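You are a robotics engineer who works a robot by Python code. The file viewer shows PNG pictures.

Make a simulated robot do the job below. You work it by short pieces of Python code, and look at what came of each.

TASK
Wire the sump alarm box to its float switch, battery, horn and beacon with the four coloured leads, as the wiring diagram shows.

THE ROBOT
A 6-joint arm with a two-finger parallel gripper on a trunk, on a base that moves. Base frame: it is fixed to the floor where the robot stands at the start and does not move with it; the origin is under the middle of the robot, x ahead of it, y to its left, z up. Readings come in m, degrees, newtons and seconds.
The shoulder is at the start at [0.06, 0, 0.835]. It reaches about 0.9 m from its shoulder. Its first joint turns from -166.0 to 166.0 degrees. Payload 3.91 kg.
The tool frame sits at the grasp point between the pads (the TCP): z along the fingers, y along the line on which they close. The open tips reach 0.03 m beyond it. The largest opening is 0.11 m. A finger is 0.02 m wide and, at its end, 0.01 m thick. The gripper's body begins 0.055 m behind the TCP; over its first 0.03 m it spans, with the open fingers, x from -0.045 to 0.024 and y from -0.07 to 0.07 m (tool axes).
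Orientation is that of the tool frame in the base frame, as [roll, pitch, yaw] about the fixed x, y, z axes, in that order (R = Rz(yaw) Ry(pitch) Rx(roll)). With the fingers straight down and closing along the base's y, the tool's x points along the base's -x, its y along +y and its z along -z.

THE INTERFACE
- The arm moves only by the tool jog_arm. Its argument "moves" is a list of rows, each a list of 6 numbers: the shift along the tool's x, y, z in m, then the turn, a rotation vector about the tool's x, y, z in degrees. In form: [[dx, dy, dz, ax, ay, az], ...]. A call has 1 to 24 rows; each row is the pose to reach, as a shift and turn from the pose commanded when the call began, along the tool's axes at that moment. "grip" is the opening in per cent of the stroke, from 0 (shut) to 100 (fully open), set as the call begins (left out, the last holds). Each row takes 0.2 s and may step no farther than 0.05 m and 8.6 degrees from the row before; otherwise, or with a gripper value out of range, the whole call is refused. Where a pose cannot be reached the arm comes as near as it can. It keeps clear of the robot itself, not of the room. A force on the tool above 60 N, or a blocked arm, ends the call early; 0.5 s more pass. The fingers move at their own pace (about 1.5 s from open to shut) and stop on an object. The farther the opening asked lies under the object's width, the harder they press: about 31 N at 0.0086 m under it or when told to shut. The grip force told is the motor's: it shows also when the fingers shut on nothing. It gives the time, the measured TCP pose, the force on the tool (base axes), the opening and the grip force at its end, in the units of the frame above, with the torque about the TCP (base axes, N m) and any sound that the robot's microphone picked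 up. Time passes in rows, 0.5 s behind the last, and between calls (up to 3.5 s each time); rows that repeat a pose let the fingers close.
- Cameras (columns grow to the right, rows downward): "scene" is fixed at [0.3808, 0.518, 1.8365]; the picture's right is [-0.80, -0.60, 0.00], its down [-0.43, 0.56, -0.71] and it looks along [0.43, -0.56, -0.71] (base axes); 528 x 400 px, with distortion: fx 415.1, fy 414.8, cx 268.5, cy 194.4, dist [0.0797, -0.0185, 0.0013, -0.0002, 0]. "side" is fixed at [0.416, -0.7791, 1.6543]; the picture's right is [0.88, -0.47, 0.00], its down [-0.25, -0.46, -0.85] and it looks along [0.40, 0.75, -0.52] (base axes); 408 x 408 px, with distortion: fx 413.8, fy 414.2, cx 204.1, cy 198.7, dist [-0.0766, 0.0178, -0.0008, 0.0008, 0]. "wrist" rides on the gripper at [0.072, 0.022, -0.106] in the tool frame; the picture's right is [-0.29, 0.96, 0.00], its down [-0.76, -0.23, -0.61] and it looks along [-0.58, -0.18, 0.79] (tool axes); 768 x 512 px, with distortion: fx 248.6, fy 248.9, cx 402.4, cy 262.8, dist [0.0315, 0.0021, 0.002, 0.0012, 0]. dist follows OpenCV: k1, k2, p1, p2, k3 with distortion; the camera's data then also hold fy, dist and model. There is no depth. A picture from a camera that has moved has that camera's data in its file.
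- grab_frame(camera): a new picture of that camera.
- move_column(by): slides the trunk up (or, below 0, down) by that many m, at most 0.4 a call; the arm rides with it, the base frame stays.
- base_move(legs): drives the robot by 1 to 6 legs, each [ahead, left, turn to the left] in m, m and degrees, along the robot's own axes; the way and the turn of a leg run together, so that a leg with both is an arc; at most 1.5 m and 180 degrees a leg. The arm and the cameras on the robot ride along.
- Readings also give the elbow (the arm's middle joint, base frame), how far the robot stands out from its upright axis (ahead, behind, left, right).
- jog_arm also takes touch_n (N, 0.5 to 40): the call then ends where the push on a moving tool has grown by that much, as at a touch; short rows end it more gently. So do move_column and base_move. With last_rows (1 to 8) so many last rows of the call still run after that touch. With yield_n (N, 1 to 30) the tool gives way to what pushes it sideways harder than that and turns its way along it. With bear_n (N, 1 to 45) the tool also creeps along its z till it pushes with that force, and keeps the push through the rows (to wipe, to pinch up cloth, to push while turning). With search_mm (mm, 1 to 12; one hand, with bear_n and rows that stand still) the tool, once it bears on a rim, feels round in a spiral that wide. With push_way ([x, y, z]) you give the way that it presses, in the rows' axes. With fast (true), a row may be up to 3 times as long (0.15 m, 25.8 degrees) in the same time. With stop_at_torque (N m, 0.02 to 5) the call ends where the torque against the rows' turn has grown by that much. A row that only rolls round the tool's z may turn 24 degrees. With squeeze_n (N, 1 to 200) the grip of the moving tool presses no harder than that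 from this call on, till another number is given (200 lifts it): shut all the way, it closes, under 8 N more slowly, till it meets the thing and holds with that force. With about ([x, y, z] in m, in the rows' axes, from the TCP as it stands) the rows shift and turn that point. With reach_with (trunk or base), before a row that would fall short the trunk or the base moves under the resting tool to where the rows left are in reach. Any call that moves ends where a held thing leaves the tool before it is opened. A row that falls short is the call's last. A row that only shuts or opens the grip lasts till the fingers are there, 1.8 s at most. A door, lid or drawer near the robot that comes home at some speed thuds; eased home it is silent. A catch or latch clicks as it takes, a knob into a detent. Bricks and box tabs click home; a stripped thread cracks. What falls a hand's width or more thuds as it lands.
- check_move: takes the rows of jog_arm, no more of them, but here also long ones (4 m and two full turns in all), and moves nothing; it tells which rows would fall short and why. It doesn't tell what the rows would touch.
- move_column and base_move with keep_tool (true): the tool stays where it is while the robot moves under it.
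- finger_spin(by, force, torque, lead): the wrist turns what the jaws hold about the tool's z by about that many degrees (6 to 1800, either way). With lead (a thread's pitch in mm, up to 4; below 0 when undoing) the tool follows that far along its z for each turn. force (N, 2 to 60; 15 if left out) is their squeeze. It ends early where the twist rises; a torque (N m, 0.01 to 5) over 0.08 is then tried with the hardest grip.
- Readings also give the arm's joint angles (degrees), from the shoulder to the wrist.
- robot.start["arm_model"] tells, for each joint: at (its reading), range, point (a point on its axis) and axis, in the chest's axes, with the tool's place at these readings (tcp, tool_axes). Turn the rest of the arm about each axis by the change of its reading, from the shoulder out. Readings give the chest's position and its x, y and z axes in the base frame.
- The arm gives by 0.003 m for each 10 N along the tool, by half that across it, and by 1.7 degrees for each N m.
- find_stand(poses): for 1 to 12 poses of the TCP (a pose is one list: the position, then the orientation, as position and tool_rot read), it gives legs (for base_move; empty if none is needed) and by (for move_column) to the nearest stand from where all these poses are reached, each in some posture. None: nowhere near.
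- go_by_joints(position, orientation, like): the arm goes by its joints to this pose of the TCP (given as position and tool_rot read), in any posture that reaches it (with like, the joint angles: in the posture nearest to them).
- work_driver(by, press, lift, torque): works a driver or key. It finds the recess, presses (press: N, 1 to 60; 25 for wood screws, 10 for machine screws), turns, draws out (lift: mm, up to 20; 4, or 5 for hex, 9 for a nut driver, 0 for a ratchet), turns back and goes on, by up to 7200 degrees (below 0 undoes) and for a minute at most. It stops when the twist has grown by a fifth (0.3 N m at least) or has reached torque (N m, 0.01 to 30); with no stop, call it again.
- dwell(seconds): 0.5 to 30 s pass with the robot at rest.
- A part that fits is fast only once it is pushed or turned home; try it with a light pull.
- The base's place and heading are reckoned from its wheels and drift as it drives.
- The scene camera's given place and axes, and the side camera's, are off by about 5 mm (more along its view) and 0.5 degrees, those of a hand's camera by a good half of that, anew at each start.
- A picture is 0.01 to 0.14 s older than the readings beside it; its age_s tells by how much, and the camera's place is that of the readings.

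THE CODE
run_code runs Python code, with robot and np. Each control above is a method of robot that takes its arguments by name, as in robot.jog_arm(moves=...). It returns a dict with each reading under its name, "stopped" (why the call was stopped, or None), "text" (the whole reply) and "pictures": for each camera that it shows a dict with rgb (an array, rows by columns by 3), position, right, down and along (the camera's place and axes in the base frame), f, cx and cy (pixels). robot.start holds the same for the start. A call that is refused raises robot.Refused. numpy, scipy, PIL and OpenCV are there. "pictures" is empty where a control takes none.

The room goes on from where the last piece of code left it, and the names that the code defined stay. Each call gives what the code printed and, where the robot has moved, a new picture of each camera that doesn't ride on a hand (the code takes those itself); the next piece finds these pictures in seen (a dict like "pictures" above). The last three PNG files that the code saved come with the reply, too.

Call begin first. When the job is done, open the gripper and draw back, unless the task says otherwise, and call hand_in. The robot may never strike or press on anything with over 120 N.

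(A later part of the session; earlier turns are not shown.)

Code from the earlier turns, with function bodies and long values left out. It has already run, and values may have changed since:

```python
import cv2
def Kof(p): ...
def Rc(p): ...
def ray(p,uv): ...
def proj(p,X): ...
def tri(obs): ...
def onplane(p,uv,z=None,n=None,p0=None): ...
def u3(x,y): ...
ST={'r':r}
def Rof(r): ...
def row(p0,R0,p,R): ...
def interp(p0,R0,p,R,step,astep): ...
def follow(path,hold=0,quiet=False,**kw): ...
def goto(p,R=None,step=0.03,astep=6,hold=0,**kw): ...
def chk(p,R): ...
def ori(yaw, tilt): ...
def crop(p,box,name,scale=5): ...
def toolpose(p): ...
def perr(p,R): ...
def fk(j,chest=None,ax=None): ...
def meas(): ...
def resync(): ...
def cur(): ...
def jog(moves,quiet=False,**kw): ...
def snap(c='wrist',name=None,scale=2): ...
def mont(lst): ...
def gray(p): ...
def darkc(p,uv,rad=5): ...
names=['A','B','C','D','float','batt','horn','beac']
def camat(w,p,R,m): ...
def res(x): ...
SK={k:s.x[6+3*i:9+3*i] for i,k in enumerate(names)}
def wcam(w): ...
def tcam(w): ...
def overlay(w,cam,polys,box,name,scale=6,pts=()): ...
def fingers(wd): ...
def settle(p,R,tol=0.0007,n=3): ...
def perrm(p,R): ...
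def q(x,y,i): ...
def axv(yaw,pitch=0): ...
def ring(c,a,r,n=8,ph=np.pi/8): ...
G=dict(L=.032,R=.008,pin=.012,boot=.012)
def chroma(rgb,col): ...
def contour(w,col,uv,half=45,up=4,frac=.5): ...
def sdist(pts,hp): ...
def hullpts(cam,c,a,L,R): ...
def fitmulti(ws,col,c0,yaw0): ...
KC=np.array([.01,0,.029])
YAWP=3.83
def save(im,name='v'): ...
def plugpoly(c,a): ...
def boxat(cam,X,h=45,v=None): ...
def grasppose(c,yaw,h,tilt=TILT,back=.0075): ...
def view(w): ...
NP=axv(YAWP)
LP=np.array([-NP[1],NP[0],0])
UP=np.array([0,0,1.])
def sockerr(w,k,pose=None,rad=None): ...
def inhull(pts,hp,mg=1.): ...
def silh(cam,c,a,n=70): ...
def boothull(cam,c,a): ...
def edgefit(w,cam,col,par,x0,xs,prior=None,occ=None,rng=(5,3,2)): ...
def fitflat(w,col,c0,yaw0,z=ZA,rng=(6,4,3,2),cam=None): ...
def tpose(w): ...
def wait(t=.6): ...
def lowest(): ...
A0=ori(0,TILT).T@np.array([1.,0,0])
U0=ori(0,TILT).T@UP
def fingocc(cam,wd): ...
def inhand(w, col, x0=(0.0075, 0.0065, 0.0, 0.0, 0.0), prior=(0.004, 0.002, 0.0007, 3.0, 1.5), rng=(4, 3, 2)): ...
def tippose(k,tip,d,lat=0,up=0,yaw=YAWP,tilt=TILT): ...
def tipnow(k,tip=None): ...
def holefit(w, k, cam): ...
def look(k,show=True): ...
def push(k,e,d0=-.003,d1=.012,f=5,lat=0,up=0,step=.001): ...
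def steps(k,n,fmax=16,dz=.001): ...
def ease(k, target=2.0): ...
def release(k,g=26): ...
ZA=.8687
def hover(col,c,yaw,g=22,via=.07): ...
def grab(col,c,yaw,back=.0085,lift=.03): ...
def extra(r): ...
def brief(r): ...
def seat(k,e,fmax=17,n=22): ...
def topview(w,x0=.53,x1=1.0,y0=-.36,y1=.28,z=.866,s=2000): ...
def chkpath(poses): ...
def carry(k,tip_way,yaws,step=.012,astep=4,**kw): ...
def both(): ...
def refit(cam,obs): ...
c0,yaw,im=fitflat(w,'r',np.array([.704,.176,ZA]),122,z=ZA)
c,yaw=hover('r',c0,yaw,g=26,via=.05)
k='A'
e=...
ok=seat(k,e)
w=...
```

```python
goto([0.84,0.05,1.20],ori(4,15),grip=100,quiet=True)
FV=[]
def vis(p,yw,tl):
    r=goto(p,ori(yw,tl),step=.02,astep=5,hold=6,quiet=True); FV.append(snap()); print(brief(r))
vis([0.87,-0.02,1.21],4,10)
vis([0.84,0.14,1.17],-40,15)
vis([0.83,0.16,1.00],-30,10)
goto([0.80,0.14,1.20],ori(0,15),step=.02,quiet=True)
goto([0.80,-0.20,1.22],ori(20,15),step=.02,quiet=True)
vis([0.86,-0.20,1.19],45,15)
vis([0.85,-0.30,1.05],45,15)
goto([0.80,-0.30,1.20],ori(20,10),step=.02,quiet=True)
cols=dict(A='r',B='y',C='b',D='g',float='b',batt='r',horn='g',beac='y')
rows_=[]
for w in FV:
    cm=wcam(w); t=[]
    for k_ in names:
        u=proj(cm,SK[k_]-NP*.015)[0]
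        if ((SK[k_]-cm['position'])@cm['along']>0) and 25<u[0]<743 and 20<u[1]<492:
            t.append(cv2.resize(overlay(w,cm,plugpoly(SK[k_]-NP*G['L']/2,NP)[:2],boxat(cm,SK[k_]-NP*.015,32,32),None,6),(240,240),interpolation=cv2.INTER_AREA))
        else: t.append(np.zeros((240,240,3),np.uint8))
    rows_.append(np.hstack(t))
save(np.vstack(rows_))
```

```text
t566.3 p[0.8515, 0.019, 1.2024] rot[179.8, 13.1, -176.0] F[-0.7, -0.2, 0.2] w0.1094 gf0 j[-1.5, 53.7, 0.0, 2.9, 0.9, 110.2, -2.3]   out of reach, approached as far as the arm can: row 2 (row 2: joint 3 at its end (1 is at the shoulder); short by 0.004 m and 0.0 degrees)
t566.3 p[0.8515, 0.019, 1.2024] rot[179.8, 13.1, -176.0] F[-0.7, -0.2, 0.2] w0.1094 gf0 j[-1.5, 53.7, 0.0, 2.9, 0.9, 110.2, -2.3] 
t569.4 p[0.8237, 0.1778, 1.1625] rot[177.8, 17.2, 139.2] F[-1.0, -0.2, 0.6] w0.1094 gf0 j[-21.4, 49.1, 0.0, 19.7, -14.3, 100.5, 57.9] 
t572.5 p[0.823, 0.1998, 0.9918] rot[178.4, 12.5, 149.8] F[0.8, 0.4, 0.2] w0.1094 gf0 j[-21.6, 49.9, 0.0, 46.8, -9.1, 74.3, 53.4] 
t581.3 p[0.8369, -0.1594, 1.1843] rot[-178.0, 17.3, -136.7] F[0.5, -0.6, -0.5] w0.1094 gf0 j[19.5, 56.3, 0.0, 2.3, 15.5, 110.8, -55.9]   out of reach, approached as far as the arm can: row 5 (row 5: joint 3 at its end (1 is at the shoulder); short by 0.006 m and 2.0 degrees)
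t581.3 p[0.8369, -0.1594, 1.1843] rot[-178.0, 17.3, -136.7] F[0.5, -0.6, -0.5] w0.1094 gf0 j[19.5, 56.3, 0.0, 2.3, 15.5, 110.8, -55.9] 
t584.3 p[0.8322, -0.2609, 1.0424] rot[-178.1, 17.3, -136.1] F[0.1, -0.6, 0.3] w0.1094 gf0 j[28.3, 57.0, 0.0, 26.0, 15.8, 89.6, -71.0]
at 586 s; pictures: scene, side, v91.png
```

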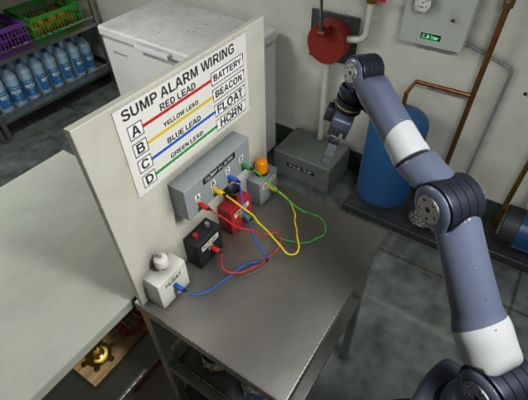

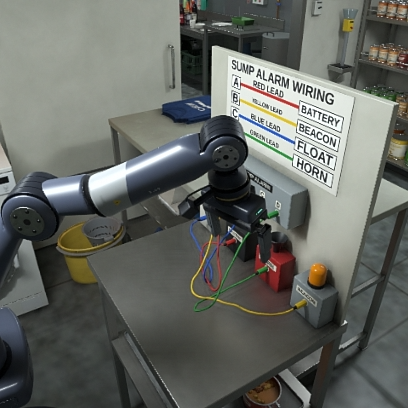

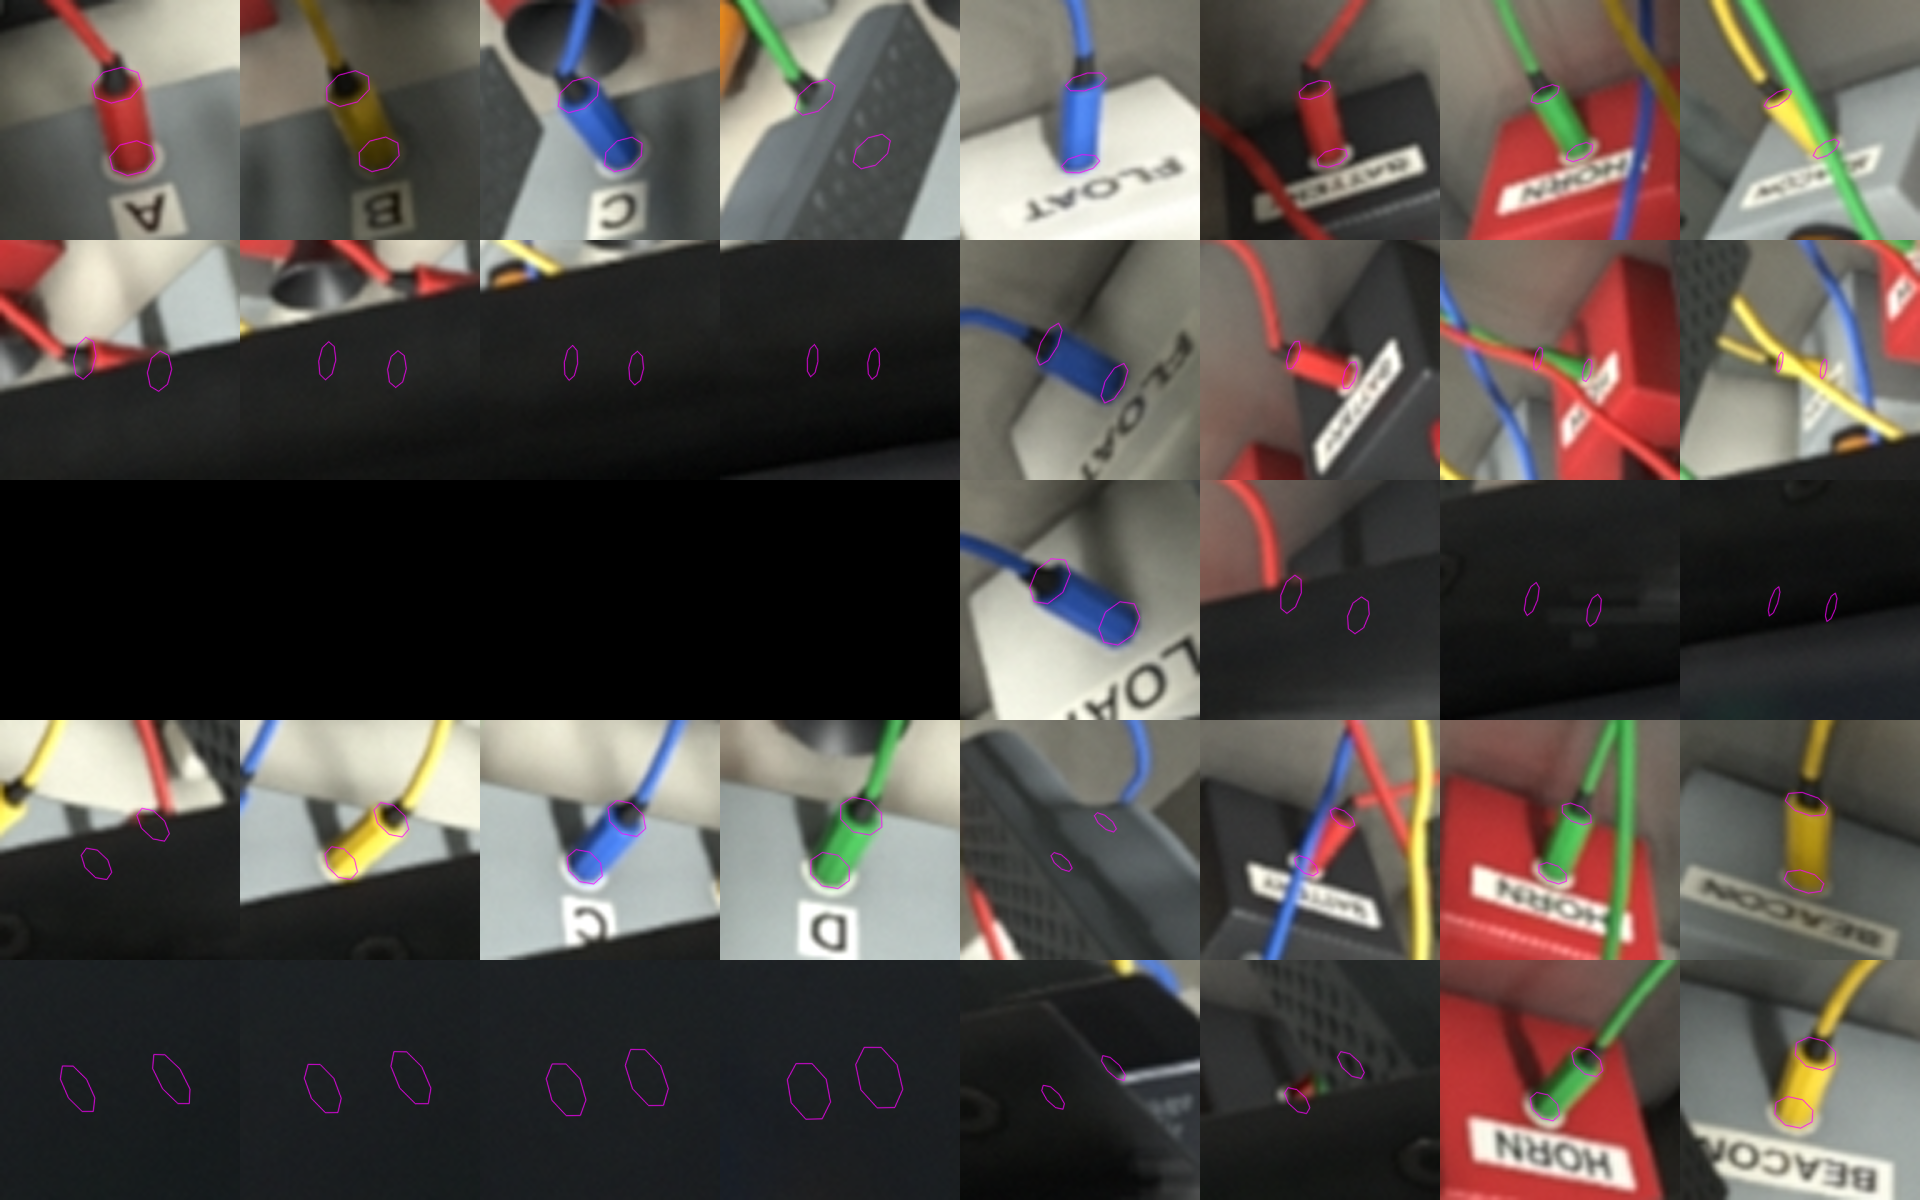

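```python
wait(.6); resync()
goto([0.66,-0.27,1.20],ori(0,5),step=.02,quiet=True)
goto([0.52,-0.30,1.17],ori(0,0),step=.02,hold=2)
r=wait(5); print(r['text'])
both()
```

```text
t591.1 p[0.5217, -0.2959, 1.1711] rot[-180.0, -0.4, 180.0] F[-0.3, -0.8, -0.4] w0.1094 gf0 j[45.6, 17.0, 0.0, 65.2, -0.3, 98.0, -45.6]  [0.09, 0.32, -0.01]
time: 596.1
position: [0.5222, -0.2961, 1.1707]
tool_rot: [-180.0, -0.4, 180.0]
force: [0.2, -0.3, -0.2]
mean force: [-0.01, -0.04, -0.13]
wrist_torque: [0.04, 0.0, 0.0]
grip_width: 0.1094
grip_force: 0.1
joint angles: [45.6, 17.1, 0.0, 65.1, -0.3, 97.9, -45.6]
elbow: [0.2856, -0.0575, 1.3619]
trunk travel left (down, up): [-0.444, 0.146]
robot x, y, heading: [0.1706, -0.0038, -0.0]
stands out: [0.406, 0.296, 0.296, 0.367]
chest position: [0.1731, 0.0008, 1.0048]
chest axes: [[1.0, -0.0011, -0.0003], [0.0011, 1.0, 0.0001], [0.0003, -0.0001, 1.0]]
at 596 s; pictures: scene, side, v92.png
```

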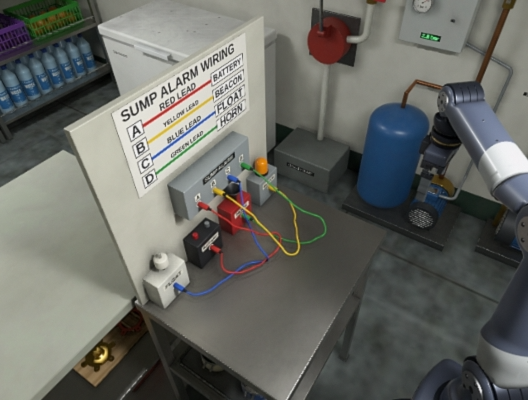

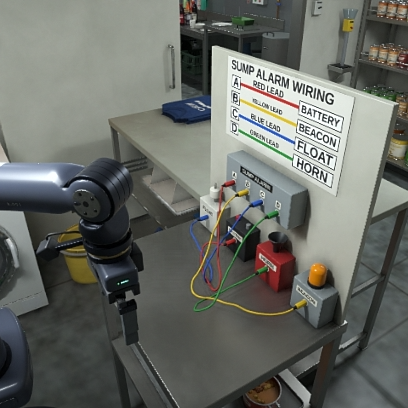

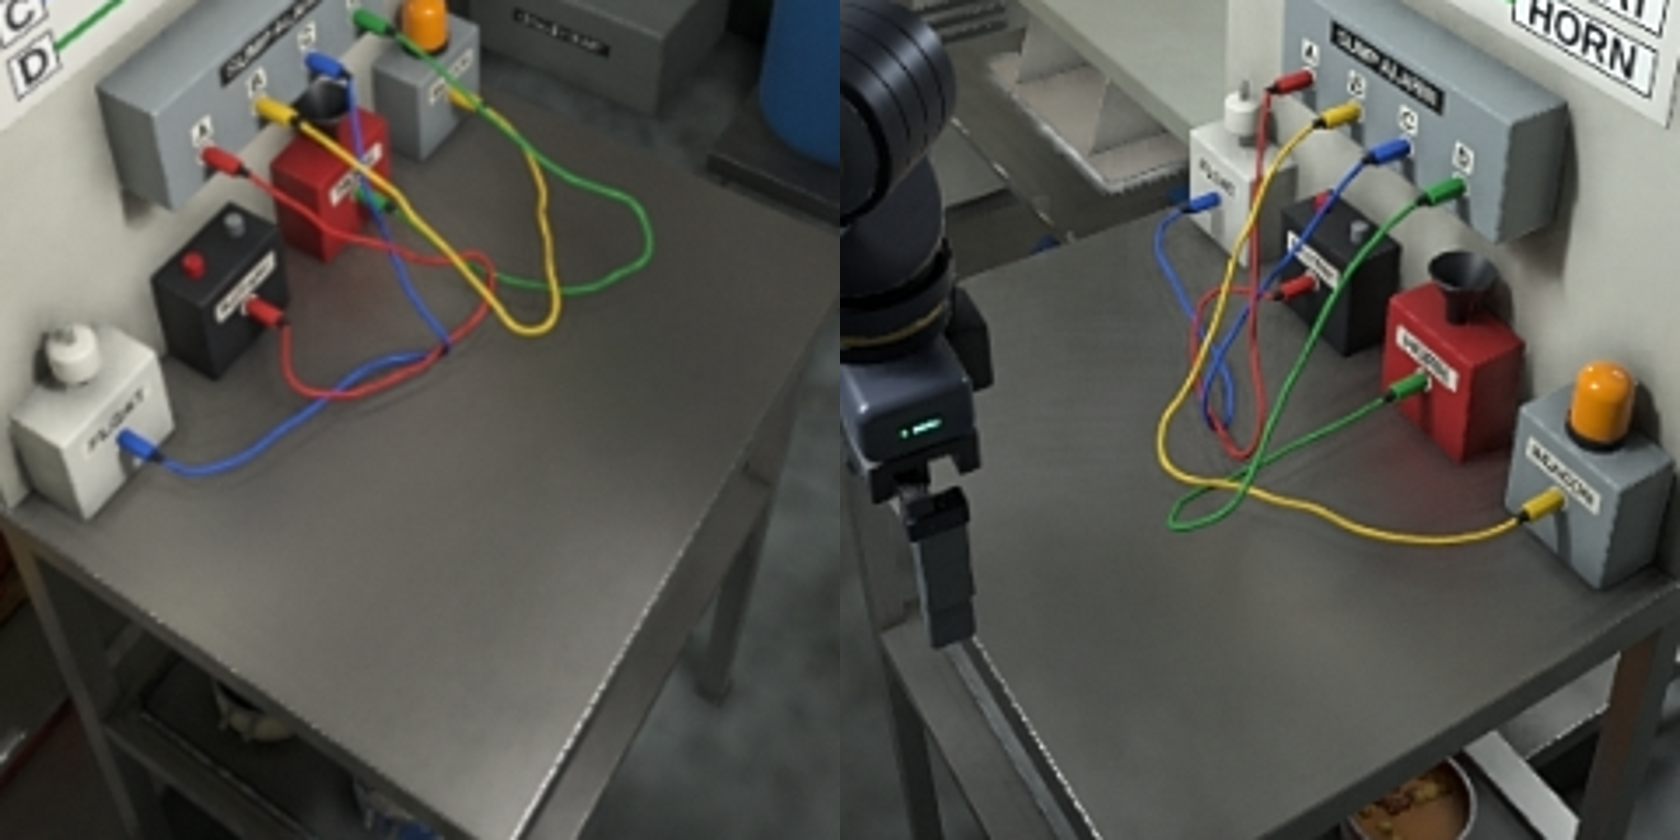

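Request:
hand_in()

```text
Handed in.
```

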